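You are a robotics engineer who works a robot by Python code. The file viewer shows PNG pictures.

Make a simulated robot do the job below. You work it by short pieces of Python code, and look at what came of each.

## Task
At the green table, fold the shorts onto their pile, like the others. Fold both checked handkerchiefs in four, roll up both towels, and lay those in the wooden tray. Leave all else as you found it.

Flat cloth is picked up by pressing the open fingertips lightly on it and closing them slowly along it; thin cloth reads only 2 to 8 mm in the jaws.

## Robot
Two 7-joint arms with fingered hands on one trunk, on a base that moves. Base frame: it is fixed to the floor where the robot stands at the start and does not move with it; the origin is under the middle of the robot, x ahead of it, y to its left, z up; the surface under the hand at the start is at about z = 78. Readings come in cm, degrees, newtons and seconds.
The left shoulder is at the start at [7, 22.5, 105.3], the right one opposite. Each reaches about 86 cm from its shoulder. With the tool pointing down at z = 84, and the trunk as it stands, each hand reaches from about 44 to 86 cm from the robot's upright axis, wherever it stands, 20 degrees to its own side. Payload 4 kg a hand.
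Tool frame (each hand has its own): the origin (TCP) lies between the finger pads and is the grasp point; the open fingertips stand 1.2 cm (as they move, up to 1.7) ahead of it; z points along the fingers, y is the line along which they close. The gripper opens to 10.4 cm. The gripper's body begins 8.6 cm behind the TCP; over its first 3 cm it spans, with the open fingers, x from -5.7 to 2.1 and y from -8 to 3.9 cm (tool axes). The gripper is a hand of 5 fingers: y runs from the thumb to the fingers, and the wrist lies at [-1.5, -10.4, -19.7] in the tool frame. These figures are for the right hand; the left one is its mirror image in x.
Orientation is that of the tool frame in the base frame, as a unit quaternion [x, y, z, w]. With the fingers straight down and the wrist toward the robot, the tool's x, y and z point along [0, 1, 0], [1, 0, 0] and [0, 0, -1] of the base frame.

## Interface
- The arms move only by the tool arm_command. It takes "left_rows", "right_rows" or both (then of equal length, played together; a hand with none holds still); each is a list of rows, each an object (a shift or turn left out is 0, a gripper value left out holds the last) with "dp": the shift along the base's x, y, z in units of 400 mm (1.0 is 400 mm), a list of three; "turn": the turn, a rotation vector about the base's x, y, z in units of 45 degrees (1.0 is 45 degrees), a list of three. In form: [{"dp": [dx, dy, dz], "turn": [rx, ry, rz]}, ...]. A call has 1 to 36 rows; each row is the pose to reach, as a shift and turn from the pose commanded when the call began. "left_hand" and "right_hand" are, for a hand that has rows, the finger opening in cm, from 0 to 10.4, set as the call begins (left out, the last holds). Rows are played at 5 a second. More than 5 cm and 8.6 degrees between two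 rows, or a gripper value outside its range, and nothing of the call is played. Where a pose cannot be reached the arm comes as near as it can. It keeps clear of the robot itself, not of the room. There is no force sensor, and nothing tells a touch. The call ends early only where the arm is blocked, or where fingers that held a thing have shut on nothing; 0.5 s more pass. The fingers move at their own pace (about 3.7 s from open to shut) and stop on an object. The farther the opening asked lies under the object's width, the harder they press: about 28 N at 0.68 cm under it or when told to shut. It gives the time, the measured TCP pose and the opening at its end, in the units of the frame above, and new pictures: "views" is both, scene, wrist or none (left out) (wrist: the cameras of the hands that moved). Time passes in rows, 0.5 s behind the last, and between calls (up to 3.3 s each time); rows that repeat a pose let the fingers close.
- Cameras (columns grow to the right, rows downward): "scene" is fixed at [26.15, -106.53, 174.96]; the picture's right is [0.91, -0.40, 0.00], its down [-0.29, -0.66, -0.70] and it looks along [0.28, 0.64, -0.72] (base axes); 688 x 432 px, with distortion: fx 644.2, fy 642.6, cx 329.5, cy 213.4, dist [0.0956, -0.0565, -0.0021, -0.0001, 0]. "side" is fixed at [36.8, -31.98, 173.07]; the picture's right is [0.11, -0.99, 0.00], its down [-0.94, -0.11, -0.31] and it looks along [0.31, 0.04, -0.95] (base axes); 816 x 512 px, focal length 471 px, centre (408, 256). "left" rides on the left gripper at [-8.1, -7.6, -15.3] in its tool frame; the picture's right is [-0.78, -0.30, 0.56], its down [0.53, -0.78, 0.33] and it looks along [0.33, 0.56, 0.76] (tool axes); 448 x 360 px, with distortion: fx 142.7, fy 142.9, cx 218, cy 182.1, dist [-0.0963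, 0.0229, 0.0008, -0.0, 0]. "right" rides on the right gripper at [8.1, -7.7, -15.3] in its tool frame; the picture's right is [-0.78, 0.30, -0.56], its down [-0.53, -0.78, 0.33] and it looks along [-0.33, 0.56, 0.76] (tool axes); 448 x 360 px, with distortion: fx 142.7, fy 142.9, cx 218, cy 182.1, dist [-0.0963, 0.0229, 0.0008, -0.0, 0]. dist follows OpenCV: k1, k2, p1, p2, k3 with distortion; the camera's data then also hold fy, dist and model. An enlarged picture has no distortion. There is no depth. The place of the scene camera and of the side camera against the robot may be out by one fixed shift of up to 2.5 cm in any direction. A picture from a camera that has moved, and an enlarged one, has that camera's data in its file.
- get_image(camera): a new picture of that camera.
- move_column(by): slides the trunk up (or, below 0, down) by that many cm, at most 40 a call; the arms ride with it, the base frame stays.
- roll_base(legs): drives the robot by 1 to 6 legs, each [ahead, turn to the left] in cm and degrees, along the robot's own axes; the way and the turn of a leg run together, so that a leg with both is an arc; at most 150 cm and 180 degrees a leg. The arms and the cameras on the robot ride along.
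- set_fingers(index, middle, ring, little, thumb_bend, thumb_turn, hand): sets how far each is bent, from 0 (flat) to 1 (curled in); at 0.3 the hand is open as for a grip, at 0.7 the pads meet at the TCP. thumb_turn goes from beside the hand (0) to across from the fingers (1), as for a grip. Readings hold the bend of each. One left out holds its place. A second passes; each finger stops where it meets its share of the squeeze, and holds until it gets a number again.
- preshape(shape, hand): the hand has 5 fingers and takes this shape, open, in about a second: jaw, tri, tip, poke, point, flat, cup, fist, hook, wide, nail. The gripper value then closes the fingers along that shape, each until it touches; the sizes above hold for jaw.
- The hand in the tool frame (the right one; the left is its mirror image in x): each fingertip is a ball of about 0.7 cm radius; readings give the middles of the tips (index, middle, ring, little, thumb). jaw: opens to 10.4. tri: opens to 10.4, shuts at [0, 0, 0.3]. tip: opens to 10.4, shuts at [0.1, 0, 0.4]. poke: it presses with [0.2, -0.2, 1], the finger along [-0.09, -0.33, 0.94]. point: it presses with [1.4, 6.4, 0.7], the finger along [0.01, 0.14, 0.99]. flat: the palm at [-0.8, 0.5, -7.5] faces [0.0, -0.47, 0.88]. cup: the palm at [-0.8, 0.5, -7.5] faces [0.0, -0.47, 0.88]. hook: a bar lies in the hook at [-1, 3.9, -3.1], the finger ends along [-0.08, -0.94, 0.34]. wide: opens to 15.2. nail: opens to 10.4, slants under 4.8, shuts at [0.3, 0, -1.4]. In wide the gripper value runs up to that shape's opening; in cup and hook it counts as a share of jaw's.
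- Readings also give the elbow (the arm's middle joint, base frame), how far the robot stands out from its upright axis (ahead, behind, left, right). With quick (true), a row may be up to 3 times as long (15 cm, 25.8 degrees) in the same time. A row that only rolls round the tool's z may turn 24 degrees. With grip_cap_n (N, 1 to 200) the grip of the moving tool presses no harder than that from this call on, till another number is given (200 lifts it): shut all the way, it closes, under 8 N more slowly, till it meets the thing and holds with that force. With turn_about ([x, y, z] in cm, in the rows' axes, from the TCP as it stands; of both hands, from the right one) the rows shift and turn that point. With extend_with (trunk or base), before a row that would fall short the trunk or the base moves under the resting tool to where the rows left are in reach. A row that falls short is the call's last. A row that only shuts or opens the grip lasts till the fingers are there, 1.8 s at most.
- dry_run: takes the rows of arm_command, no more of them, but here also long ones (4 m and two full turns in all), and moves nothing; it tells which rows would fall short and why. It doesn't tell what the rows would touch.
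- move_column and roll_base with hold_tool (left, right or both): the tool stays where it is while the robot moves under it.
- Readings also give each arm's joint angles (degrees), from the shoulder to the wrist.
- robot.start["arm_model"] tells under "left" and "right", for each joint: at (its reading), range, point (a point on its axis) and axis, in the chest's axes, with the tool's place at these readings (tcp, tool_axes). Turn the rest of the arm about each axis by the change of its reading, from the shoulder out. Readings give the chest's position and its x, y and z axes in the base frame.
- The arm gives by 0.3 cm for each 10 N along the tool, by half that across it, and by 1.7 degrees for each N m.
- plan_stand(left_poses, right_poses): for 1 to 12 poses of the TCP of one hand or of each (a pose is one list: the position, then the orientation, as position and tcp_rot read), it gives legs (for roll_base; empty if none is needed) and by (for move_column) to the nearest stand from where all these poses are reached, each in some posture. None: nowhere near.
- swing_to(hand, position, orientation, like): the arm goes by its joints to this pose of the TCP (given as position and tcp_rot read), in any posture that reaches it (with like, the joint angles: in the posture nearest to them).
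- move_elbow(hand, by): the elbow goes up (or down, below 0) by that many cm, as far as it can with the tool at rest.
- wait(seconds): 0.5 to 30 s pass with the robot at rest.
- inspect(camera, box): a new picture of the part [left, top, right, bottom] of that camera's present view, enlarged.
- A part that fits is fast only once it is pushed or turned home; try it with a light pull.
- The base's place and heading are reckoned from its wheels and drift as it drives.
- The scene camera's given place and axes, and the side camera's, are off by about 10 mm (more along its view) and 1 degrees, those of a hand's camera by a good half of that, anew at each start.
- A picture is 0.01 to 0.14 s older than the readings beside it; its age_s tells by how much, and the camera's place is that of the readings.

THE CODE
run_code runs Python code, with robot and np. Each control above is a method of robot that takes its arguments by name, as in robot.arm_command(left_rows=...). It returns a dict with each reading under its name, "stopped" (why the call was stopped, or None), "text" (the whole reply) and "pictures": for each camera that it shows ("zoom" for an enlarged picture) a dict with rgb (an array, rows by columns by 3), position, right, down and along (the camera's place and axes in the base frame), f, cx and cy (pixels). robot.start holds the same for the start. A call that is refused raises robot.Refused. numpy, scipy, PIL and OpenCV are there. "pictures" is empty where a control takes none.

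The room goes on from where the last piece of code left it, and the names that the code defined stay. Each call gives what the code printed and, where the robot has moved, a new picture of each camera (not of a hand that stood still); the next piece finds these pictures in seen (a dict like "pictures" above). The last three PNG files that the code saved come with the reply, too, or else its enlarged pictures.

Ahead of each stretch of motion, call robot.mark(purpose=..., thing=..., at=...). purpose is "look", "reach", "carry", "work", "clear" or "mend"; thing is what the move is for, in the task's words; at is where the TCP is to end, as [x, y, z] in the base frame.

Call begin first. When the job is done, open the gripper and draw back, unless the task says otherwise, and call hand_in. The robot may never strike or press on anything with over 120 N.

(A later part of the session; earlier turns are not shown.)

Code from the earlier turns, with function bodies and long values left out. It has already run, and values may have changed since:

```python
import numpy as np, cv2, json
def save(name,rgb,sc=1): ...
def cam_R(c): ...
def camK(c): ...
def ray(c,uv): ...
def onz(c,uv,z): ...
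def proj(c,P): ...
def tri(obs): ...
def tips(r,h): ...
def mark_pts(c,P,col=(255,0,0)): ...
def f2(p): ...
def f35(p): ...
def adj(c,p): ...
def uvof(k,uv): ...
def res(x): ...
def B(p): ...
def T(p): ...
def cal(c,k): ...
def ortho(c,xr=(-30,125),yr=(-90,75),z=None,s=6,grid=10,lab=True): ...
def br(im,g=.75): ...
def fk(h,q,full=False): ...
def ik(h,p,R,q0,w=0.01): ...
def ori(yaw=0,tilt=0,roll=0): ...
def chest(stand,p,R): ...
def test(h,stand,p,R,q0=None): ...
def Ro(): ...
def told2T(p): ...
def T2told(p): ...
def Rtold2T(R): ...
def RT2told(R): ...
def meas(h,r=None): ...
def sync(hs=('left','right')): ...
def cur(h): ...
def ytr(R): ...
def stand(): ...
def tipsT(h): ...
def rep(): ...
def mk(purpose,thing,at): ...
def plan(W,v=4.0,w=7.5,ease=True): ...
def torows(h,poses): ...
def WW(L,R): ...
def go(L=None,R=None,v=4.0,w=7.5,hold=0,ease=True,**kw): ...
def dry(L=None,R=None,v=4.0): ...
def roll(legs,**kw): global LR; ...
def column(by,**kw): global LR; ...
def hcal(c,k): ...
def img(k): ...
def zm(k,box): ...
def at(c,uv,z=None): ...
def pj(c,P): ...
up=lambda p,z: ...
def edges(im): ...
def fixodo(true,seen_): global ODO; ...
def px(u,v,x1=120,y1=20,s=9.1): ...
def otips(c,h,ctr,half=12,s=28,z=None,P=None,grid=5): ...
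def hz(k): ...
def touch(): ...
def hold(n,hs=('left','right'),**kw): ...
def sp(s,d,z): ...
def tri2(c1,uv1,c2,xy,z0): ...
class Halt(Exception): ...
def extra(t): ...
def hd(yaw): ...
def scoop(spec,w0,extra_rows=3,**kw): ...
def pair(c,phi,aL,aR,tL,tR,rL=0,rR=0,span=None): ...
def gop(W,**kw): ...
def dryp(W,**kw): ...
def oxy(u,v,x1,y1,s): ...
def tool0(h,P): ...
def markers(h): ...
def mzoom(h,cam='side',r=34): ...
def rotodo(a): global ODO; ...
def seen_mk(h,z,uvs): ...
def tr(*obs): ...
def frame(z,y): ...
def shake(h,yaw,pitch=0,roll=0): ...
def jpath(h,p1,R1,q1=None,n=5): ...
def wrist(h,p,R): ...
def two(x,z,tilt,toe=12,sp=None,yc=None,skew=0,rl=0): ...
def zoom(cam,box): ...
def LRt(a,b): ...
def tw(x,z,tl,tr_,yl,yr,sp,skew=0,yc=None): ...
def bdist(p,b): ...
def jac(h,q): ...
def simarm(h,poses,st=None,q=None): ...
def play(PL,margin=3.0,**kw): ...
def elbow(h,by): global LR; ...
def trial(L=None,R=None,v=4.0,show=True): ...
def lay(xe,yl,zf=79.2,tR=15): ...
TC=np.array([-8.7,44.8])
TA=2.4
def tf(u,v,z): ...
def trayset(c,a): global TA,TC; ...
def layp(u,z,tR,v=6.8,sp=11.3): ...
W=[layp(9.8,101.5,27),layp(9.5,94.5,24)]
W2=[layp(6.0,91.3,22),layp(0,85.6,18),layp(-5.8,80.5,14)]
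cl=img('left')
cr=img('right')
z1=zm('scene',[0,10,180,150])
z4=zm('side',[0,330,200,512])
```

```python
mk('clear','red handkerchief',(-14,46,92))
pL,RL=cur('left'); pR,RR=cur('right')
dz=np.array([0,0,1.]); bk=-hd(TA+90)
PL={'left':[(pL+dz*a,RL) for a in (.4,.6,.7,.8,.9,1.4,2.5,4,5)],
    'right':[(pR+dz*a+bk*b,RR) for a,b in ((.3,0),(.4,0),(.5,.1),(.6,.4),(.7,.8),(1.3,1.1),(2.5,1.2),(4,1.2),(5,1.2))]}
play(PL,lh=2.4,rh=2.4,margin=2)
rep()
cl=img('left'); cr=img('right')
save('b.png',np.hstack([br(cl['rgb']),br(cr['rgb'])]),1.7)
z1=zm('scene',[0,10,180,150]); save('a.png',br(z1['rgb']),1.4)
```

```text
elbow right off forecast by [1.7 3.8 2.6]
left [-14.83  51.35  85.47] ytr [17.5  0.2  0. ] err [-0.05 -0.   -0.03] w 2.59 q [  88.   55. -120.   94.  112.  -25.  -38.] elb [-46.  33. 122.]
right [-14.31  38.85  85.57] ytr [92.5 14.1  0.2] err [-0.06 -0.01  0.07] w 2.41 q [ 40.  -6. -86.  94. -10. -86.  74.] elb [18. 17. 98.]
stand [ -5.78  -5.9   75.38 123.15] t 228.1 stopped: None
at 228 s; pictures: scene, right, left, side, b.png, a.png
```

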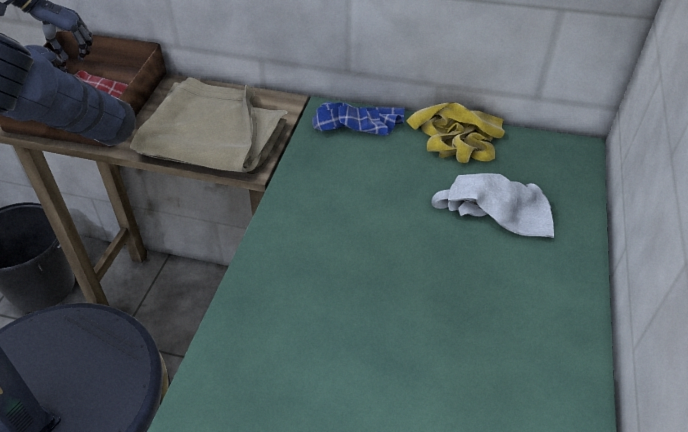

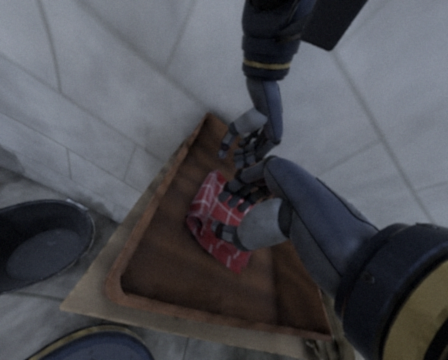

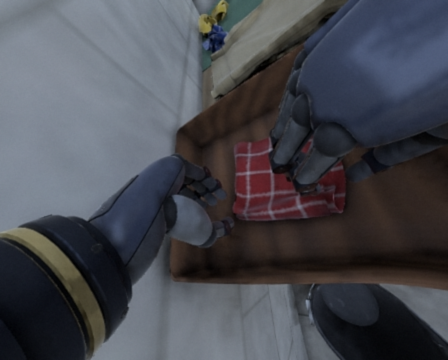

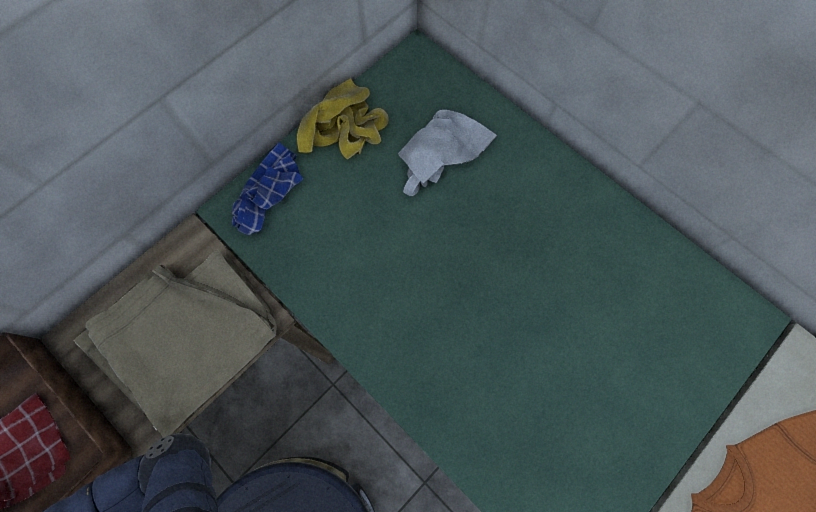

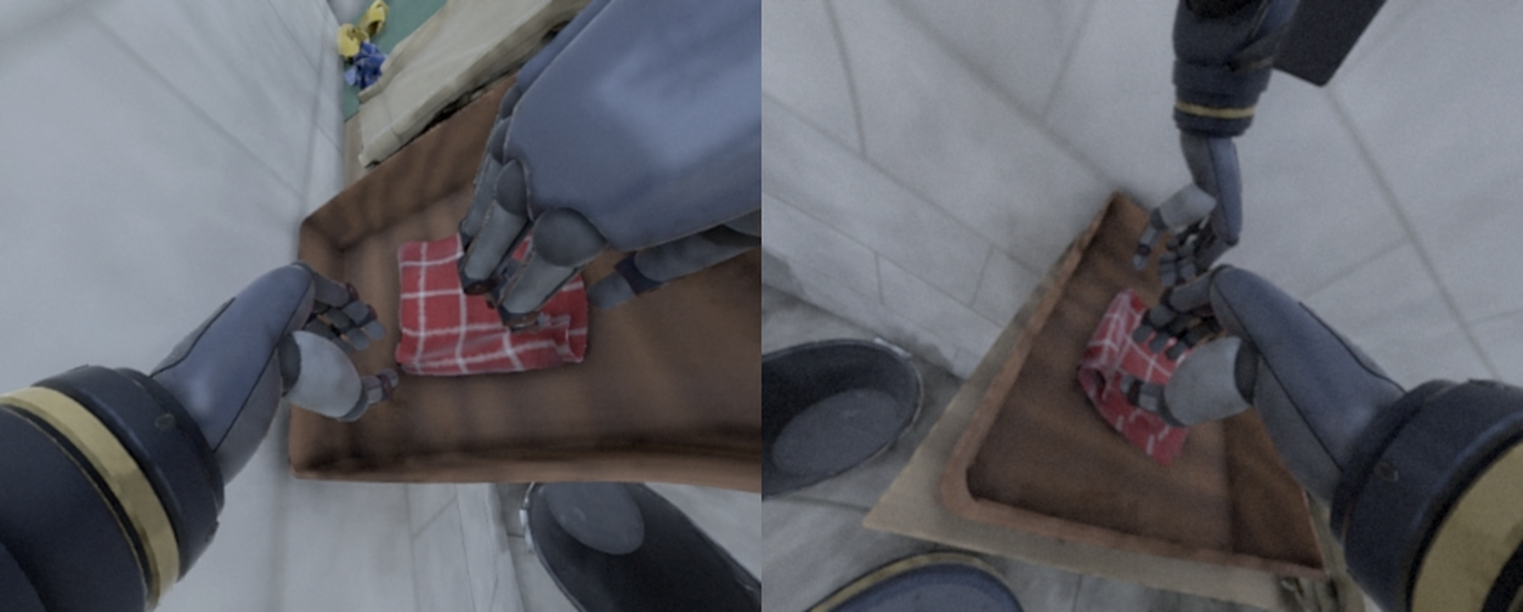

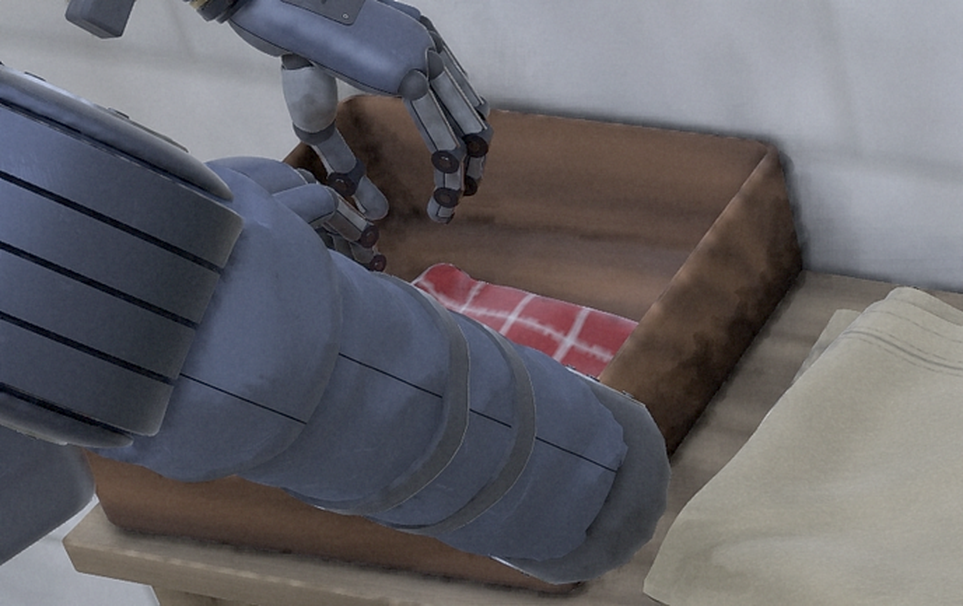

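```python
za=zm('scene',[300,80,420,155]); zs=zm('side',[195,135,345,245])
save('a.png',br(za['rgb']),1.8); save('b.png',br(zs['rgb']),1.5)
save('c.png',np.hstack([ortho(zs,(45,75),(42,64),z=80,s=28,grid=5),ortho(za,(45,75),(42,64),z=80,s=28,grid=5)]))
```

```text
at 228 s; pictures: a.png, b.png, c.png
```

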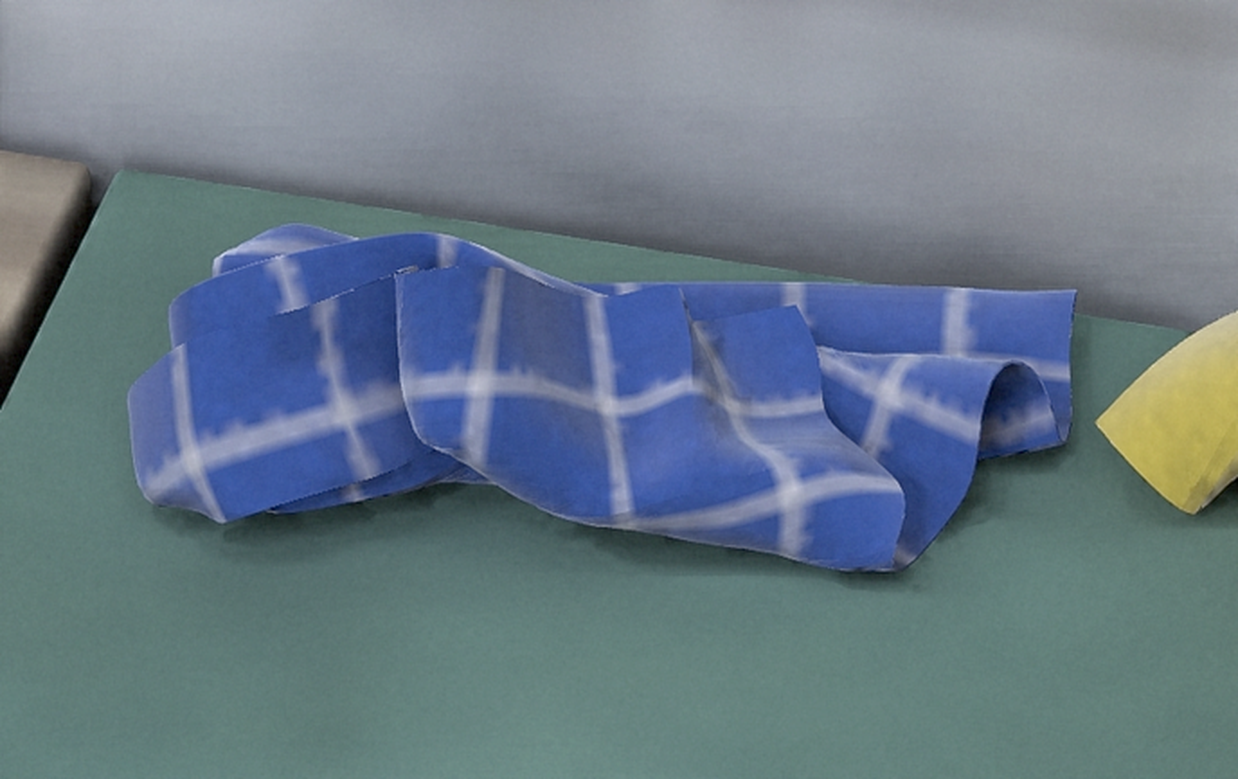

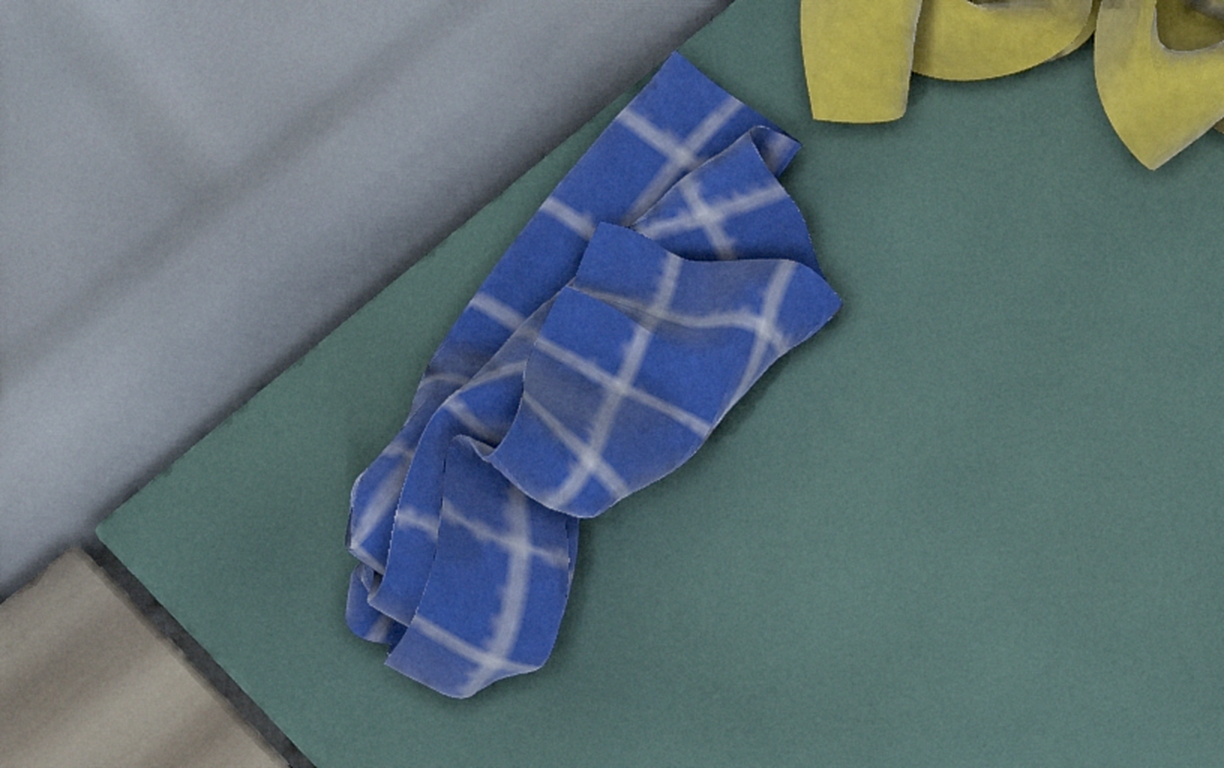

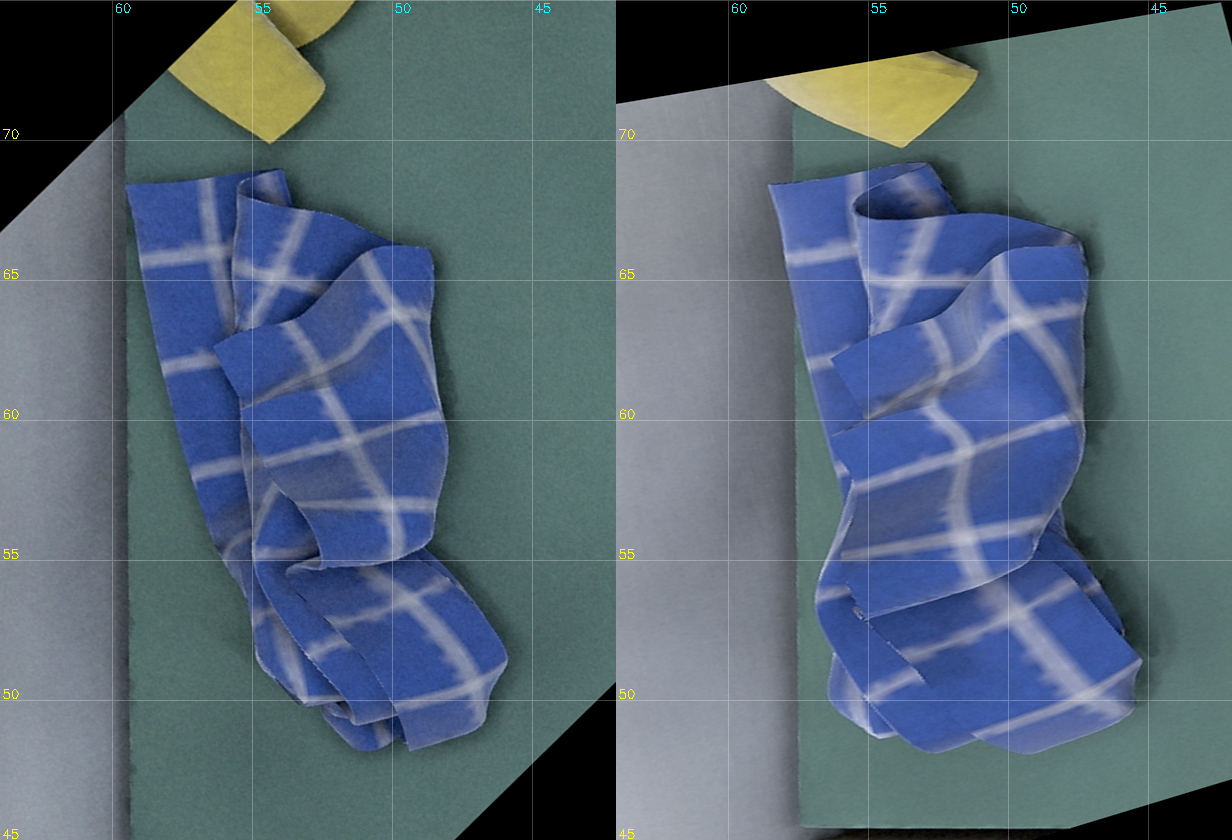

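```python
def t2(a,b): return tr((za,(a[0]/1.8,a[1]/1.8)),(zs,(b[0]/1.5,b[1]/1.5)))
print('A');t2((796,306),(600,223))
print('C');t2((1076,290),(674,52))
print('A line cross');t2((738,408),(657,310))
print('B edge line7');t2((178,347),(415,620))
print('B cross');t2((192,458),(492,663))
print('line6 edge');t2((320,303),(441,508))
print('line6 cross');t2((345,415),(520,545))
print('mid');t2((608,410),(620,388))
z1=zm('scene',[305,92,355,140]); z4=zm('side',[222,195,282,243])
save('a.png',br(z1['rgb']),1.6); save('b.png',br(z4['rgb']),1.3)
```

```text
A
[62.41 56.02 80.33] [0.15 0.15]
C
[68.4  59.92 79.12] [0.19 0.19]
A line cross
[61.78 52.74 79.7 ] [0.14 0.14]
B edge line7
[49.62 48.51 82.17] [0.09 0.09]
B cross
[50.42 46.67 80.56] [0.07 0.07]
line6 edge
[52.43 50.62 82.43] [0.14 0.14]
line6 cross
[53.45 48.98 80.67] [0.14 0.14]
mid
[59.09 51.08 80.36] [0.14 0.14]
at 228 s; pictures: a.png, b.png
```

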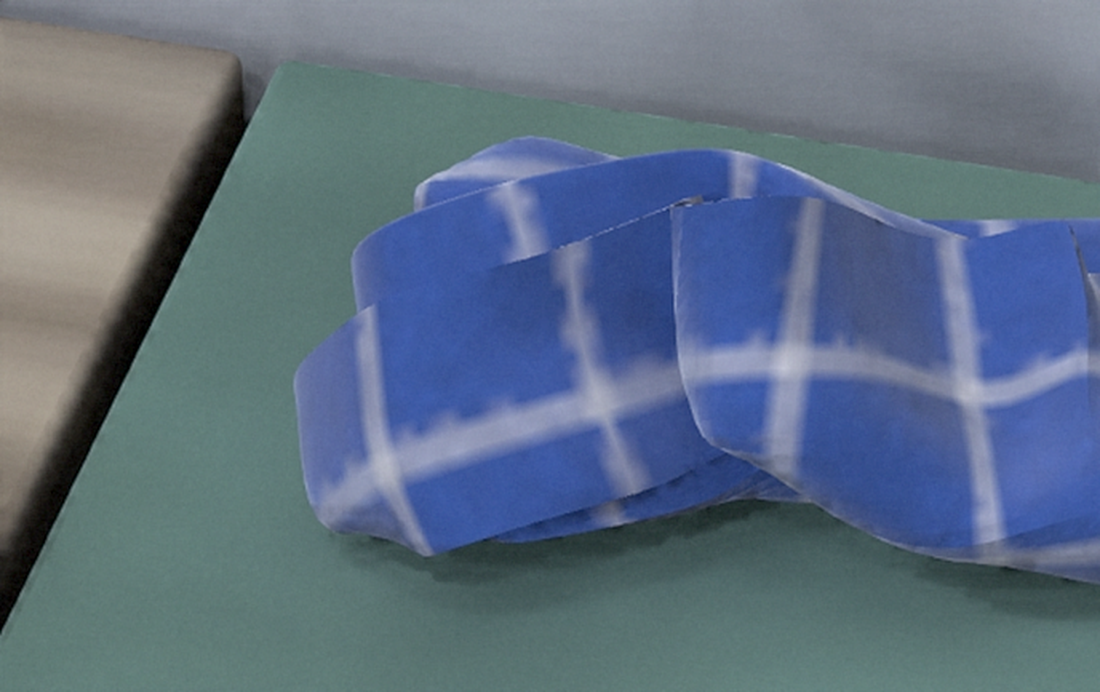

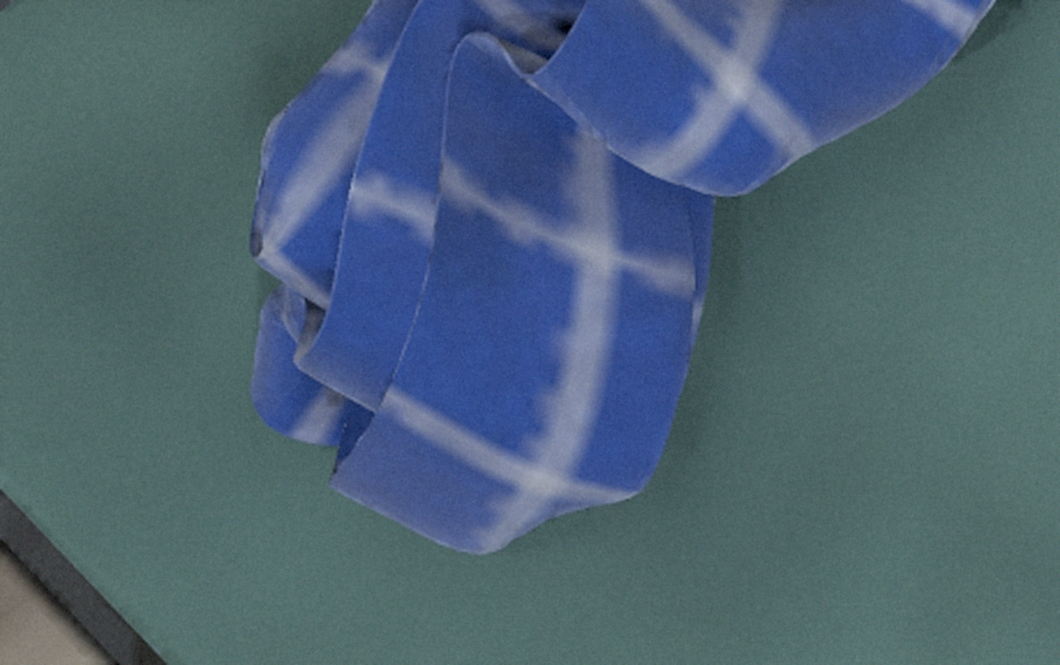

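```python
def rel(a,l,z,st=None):
    st=stand() if st is None else st
    return np.r_[st[:2]+a*hd(st[2])[:2]+l*hd(st[2]+90)[:2],z]
H=stand()[2]
Ls=[((-14.8,50.5,93),ori(20,3)),(rel(48,27,99),ori(H-30,8)),(rel(46,31,100),ori(H+5,10))]
Rs=[((-13,38.5,93),ori(92,18)),(rel(45,0,98),ori(H+20,30)),(rel(46,-22,100),ori(H+25,45,10))]
trial(Ls,Rs)
st0=np.array([-5.75,-5.9,0,123.2])
PL=plan(WW(Ls,Rs)); qL=simarm('left',PL['left'])[0]
for yaw,t in((0,5),(15,5),(25,5)):
    p0=rel(46,31,100,st0); p1=np.array([49,47.8,81.7])
    print(simarm('left',[(p0+(p1-p0)*a+[0,0,8*np.sin(a*np.pi)],ori(5+(yaw-5)*a,10+(t-10)*a)) for a in np.linspace(0,1,12)],st0,qL))
```

```text
14 rows: every row is in reach
    left [ 113.   82. -127.  137.   34.  -60.   78.] [-56.  21. 124.] (np.float64(6.2), 'wrist/wallL', 0)
    right [ 24.  85. -62. 134. -57. -30. 132.] [ 50. -10. 119.] (np.float64(10.2), 'elbow/pile', 0)
(array([ 103.38,   64.33, -147.  ,   76.94,   75.94,    4.44,   38.24]), array([ 16.49,  45.88, 125.11]), (np.float64(4.4), 'elbow/wallL', 4))
(array([  88.24,   69.62, -132.32,   80.08,   33.27,  -16.21,   81.38]), array([ 14.06,  47.03, 121.46]), (np.float64(4.5), 'elbow/wallL', 5))
(array([  88.95,   68.24, -132.91,   82.51,   29.66,  -25.82,   93.77]), array([ 14.8 ,  46.71, 121.59]), (np.float64(4.6), 'elbow/wallL', 5))
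at 228 s; pictures: scene, side
```

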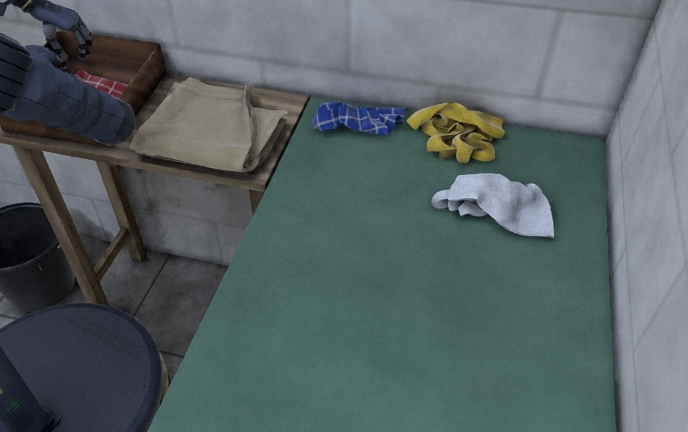

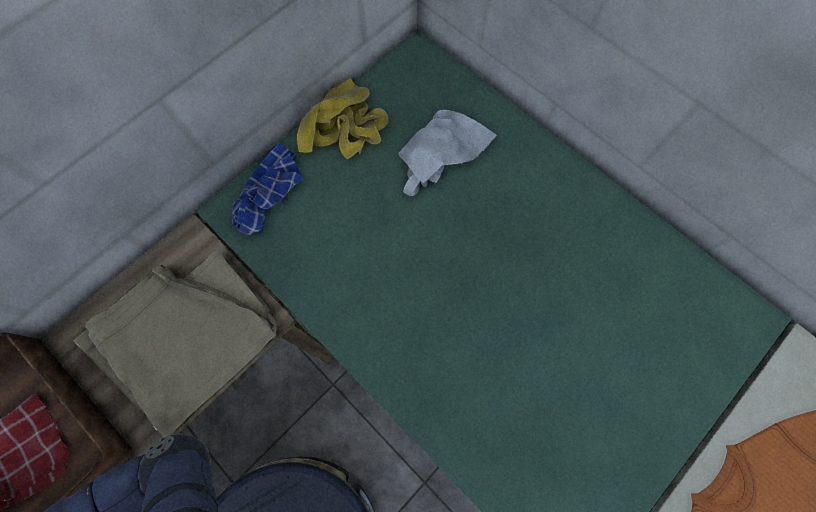

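```python
Ls=[((-14.6,50.5,92),ori(19,3)),(rel(50,23,96),ori(H-42,10))]
Rs=[((-13,38.5,92.5),ori(92,20)),(rel(47,-8,97),ori(H+22,40))]
if trial(Ls,Rs):
    mk('clear','red handkerchief',Ls[-1][0]); go(Ls,Rs,lh=3.0,rh=3.6)
rep()
cl=img('left'); cr=img('right')
save('a.png',np.hstack([ortho(cl,(-25,10),(27,62),z=80,s=22,grid=5),ortho(cr,(-25,10),(27,62),z=80,s=22,grid=5)]))
```

```text
12 rows: every row is in reach
    left [ 107.   69. -128.  117.   74.  -21.   13.] [-52.  27. 126.] (np.float64(6.2), 'wrist/wallL', 0)
    right [ 45.  53. -84. 135. -27. -60.  85.] [ 46.   4. 108.] (np.float64(10.2), 'elbow/pile', 0)
left [-15.41  48.24  95.95] ytr [33.3 10.  -0.2] err [ 0.01 -0.05 -0.05] w 3.1 q [ 100.   71. -121.  117.   75.  -23.   11.] elb [-52.  26. 124.]
right [13.75 37.54 97.02] ytr [97.7 40.1 -0.2] err [-0.07 -0.02  0.02] w 3.53 q [ 48.  53. -87. 135. -27. -60.  87.] elb [ 46.   4. 109.]
stand [ -5.78  -5.92  75.38 123.17] t 231.0 stopped: None
at 231 s; pictures: scene, right, left, side, a.png
```

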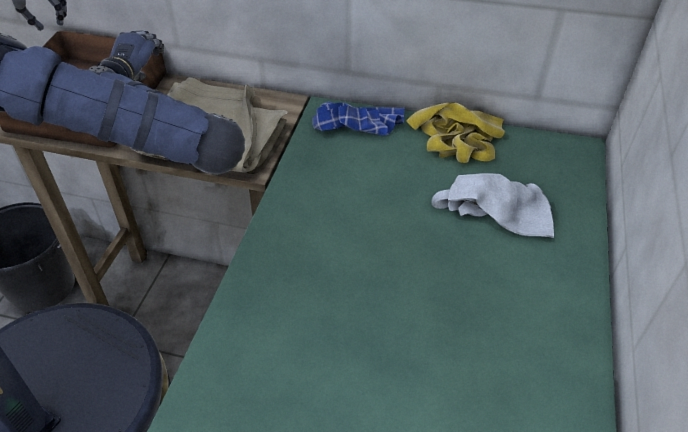

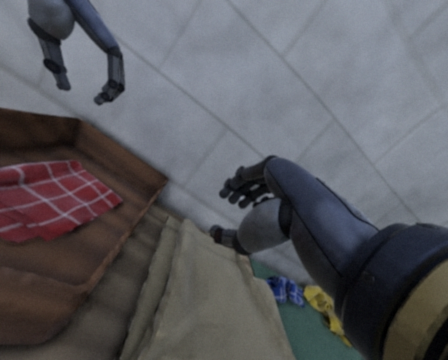

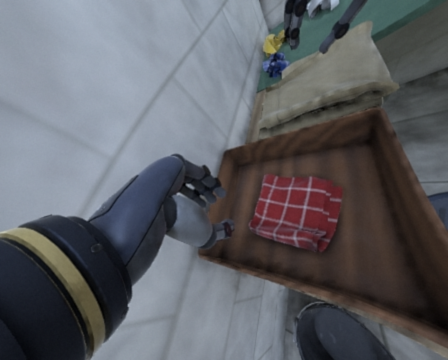

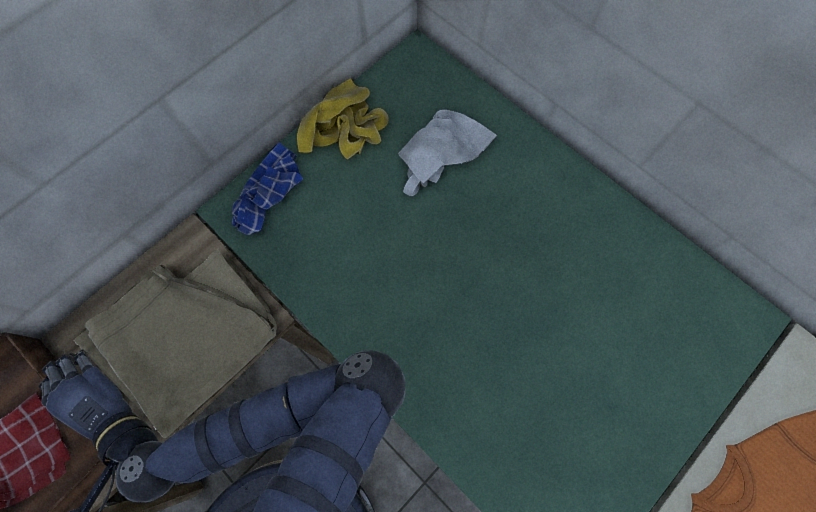

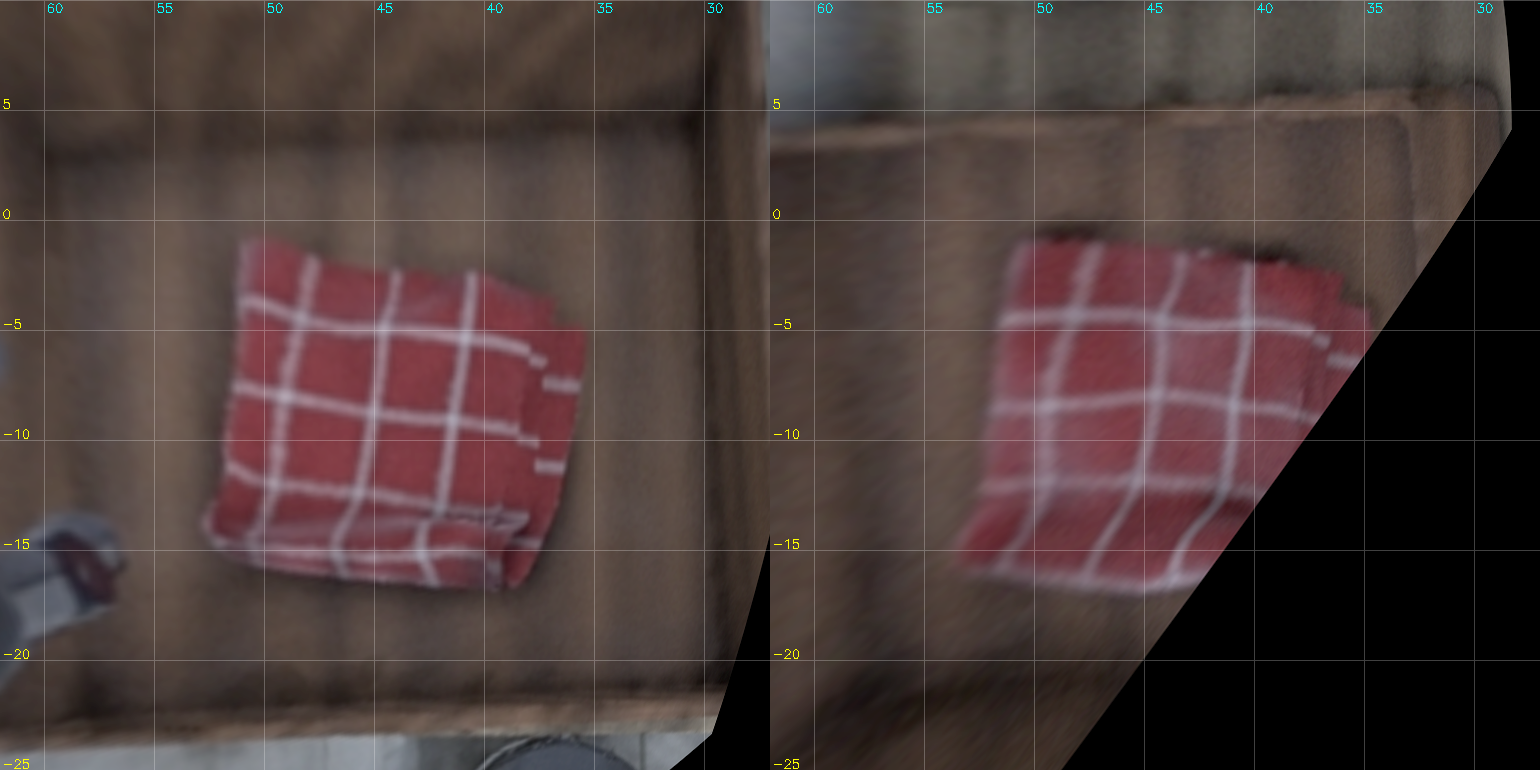

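```python
mk('reach','blue handkerchief',(49,48,82))
roll([[0,-75.3]])
rep()
zl=mzoom('left'); zr=mzoom('right')
save('a.png',br(zl['rgb'])); save('b.png',br(zr['rgb']))
```

```text
left [44.81 15.77 96.  ] ytr [-43.5   9.9  -0.1] err [0. 0. 0.] w 3.1 q [ 100.   71. -121.  117.   75.  -23.   11.] elb [ 15.  47. 124.]
right [ 40.97 -15.14  96.98] ytr [20.7 40.  -0.2] err [0. 0. 0.] w 3.53 q [ 47.  53. -87. 135. -27. -61.  87.] elb [ 16. -54. 109.]
stand [ -5.74  -5.92  -1.42 123.16] t 235.0 stopped: None
left told [[410. 319.]
 [411. 196.]]
right told [[ 348. 1092.]
 [ 480. 1165.]]
at 235 s; pictures: scene, right, left, side, a.png, b.png
```

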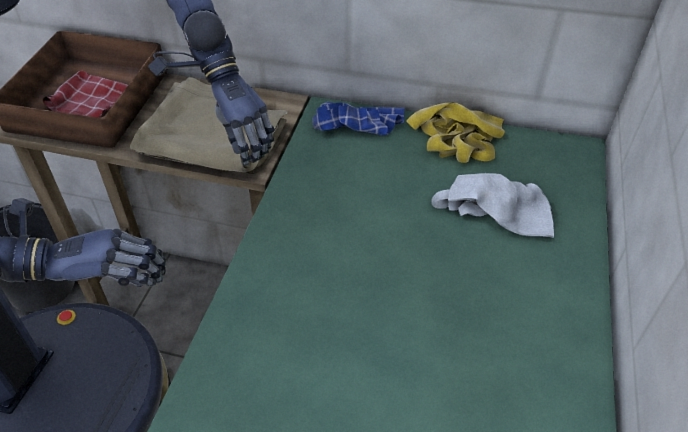

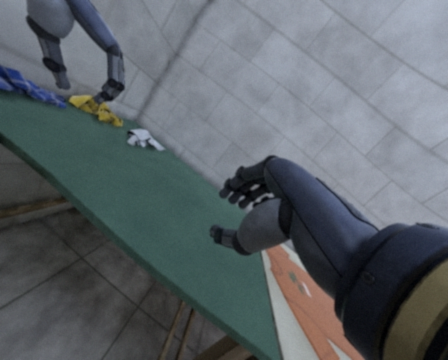

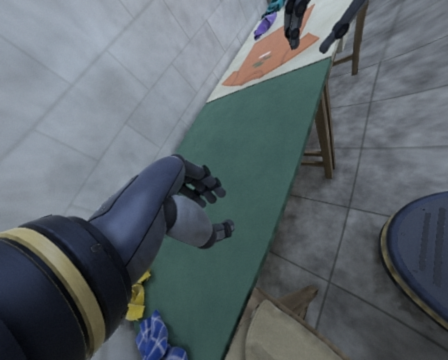

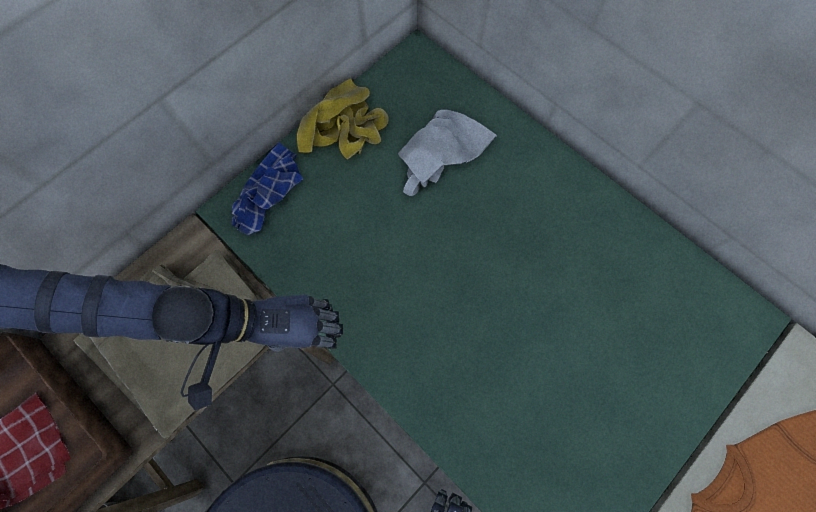

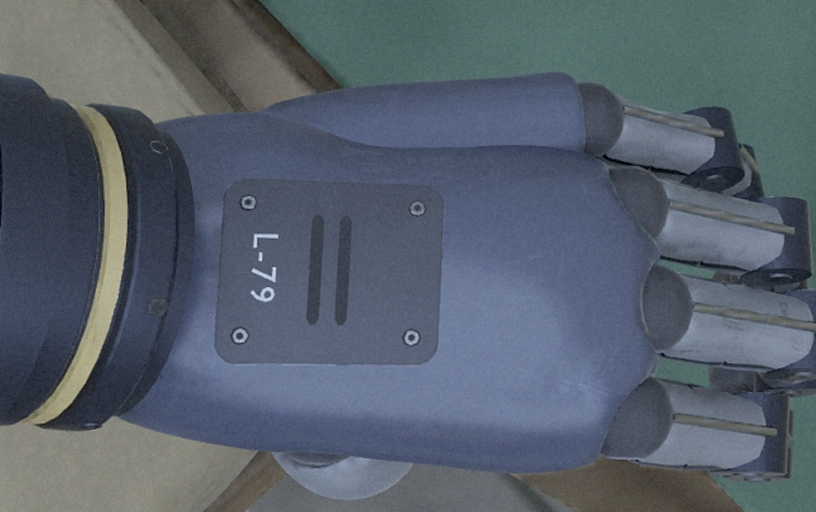

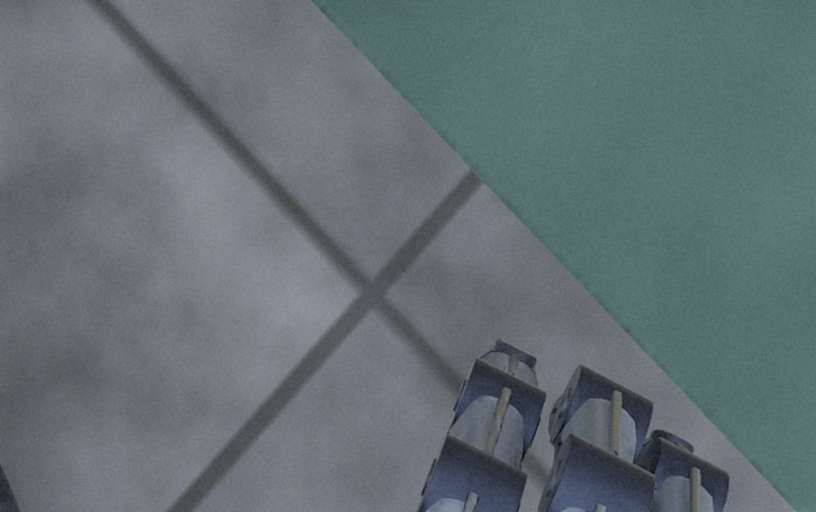

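```python
tru,sn=seen_mk('left',zl,[(411,337),(417.5,208)]); print(tru,sn)
zr=mzoom('right','scene',26); save('a.png',br(zr['rgb']),1.4)
z1=zm('scene',[20,40,160,140]); save('b.png',br(z1['rgb']),1.6)
```

```text
[[ 43.03  17.17 107.38]
 [ 44.71  18.94 107.36]] [[ 43.24  17.44 107.38]
 [ 44.78  19.2  107.36]]
right told [[359. 169.]
 [332. 275.]]
at 235 s; pictures: a.png, b.png
```

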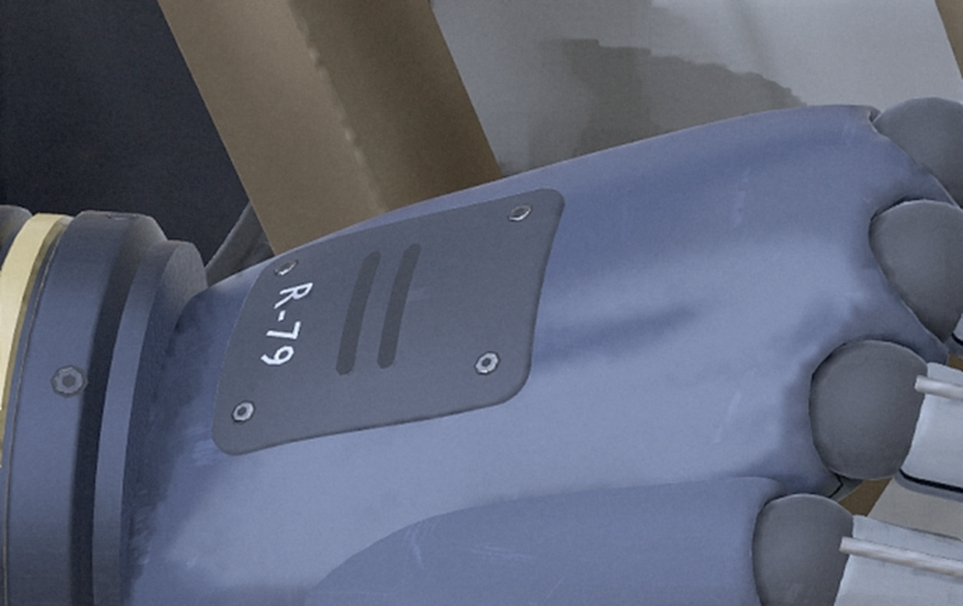

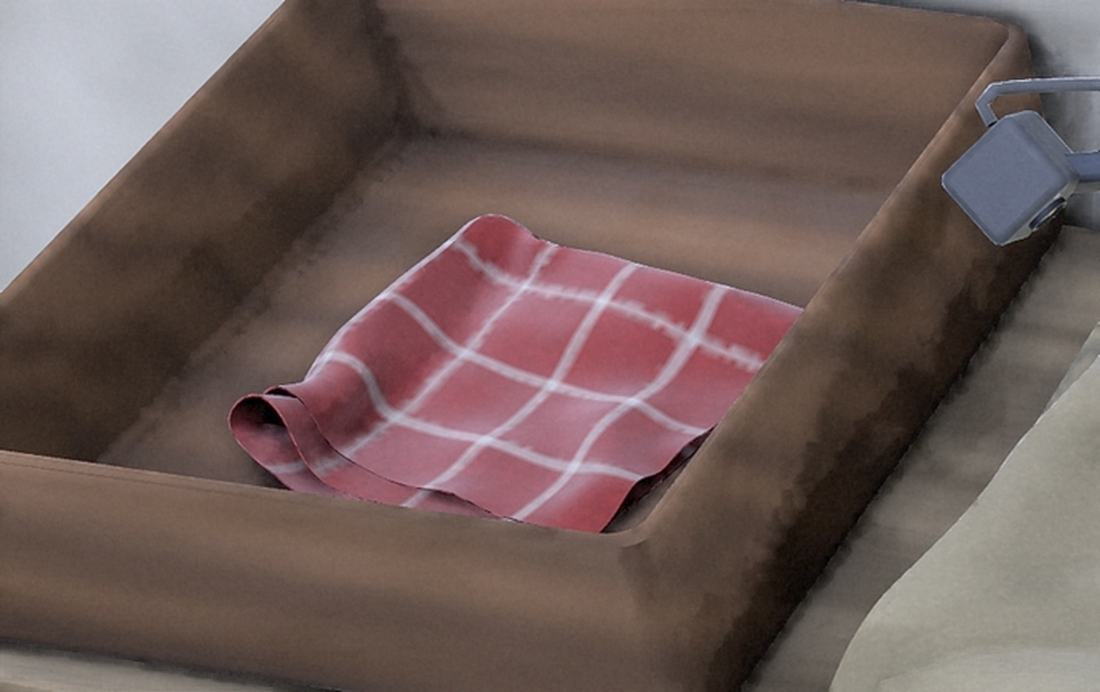

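```python
tru2,sn2=seen_mk('right',zr,[(519/1.4,212/1.4),(486/1.4,362/1.4)]); print(tru2,sn2)
fixodo(np.vstack([tru,tru2]),np.vstack([sn,sn2])); print(stand())
Ls=[((47,32,94),ori(-25,8)),((48.6,47.6,87),ori(0,5))]
trial(Ls)
trial(Ls+[((48.9,47.8,81.7),ori(0,5))])
```

```text
[[ 33.81 -17.54 105.68]
 [ 34.62 -19.76 105.62]] [[ 33.82 -17.94 105.68]
 [ 34.57 -20.15 105.62]]
ODO [-0.12  0.41  0.65] res [ 0.14  0.34 -0.01  0.33 -0.02 -0.35 -0.09 -0.33]
[ -5.79  -5.91  -1.35 123.16]
10 rows: every row is in reach
    left [  94.   79. -127.   82.   89.  -15.    9.] [ 10.  48. 122.] (np.float64(5.1), 'elbow/wallL', 5)
11 rows: every row is in reach
    left [  84.   73. -127.   75.  102.   -6.   -1.] [ 13.  47. 121.] (np.float64(5.1), 'elbow/wallL', 5)
at 235 s; pictures: scene, side
```

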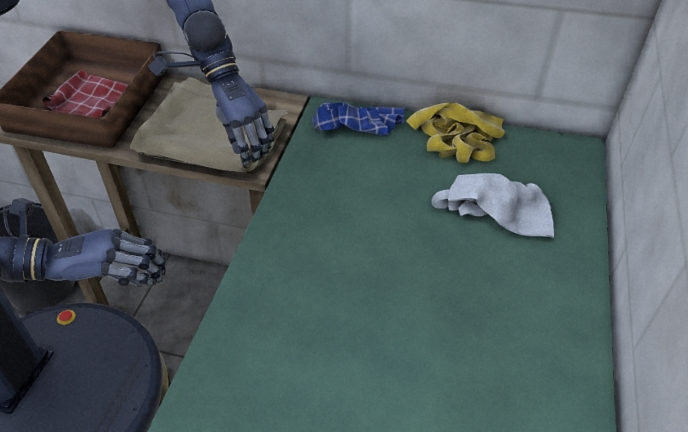

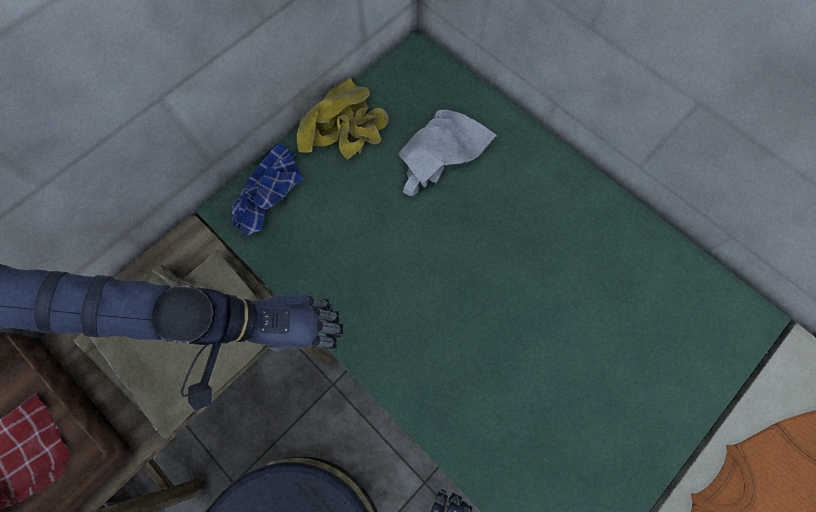

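```python
Ls=[((46.5,32,94),ori(-25,8)),((47.5,47.0,87),ori(0,5))]
go(Ls)
rep()
zl=zm('left',[150,150,330,300]); save('a.png',br(zl['rgb']),2.4)
z1=zm('scene',[290,60,380,140]); save('b.png',br(z1['rgb']),1.5)
```

```text
left [47.51 47.02 87.04] ytr [-0.2  5.  -0.1] err [0.01 0.02 0.04] w 3.1 q [  88.   82. -119.   86.   83.  -17.   12.] elb [  9.  49. 122.]
right [ 40.9  -15.05  96.98] ytr [20.7 40.  -0.2] err [-0.03  0.02  0.  ] w 3.53 q [ 47.  53. -87. 135. -27. -61.  87.] elb [ 16. -54. 109.]
stand [ -5.81  -5.9   -1.25 123.16] t 237.5 stopped: None
at 237 s; pictures: scene, left, side, a.png, b.png
```

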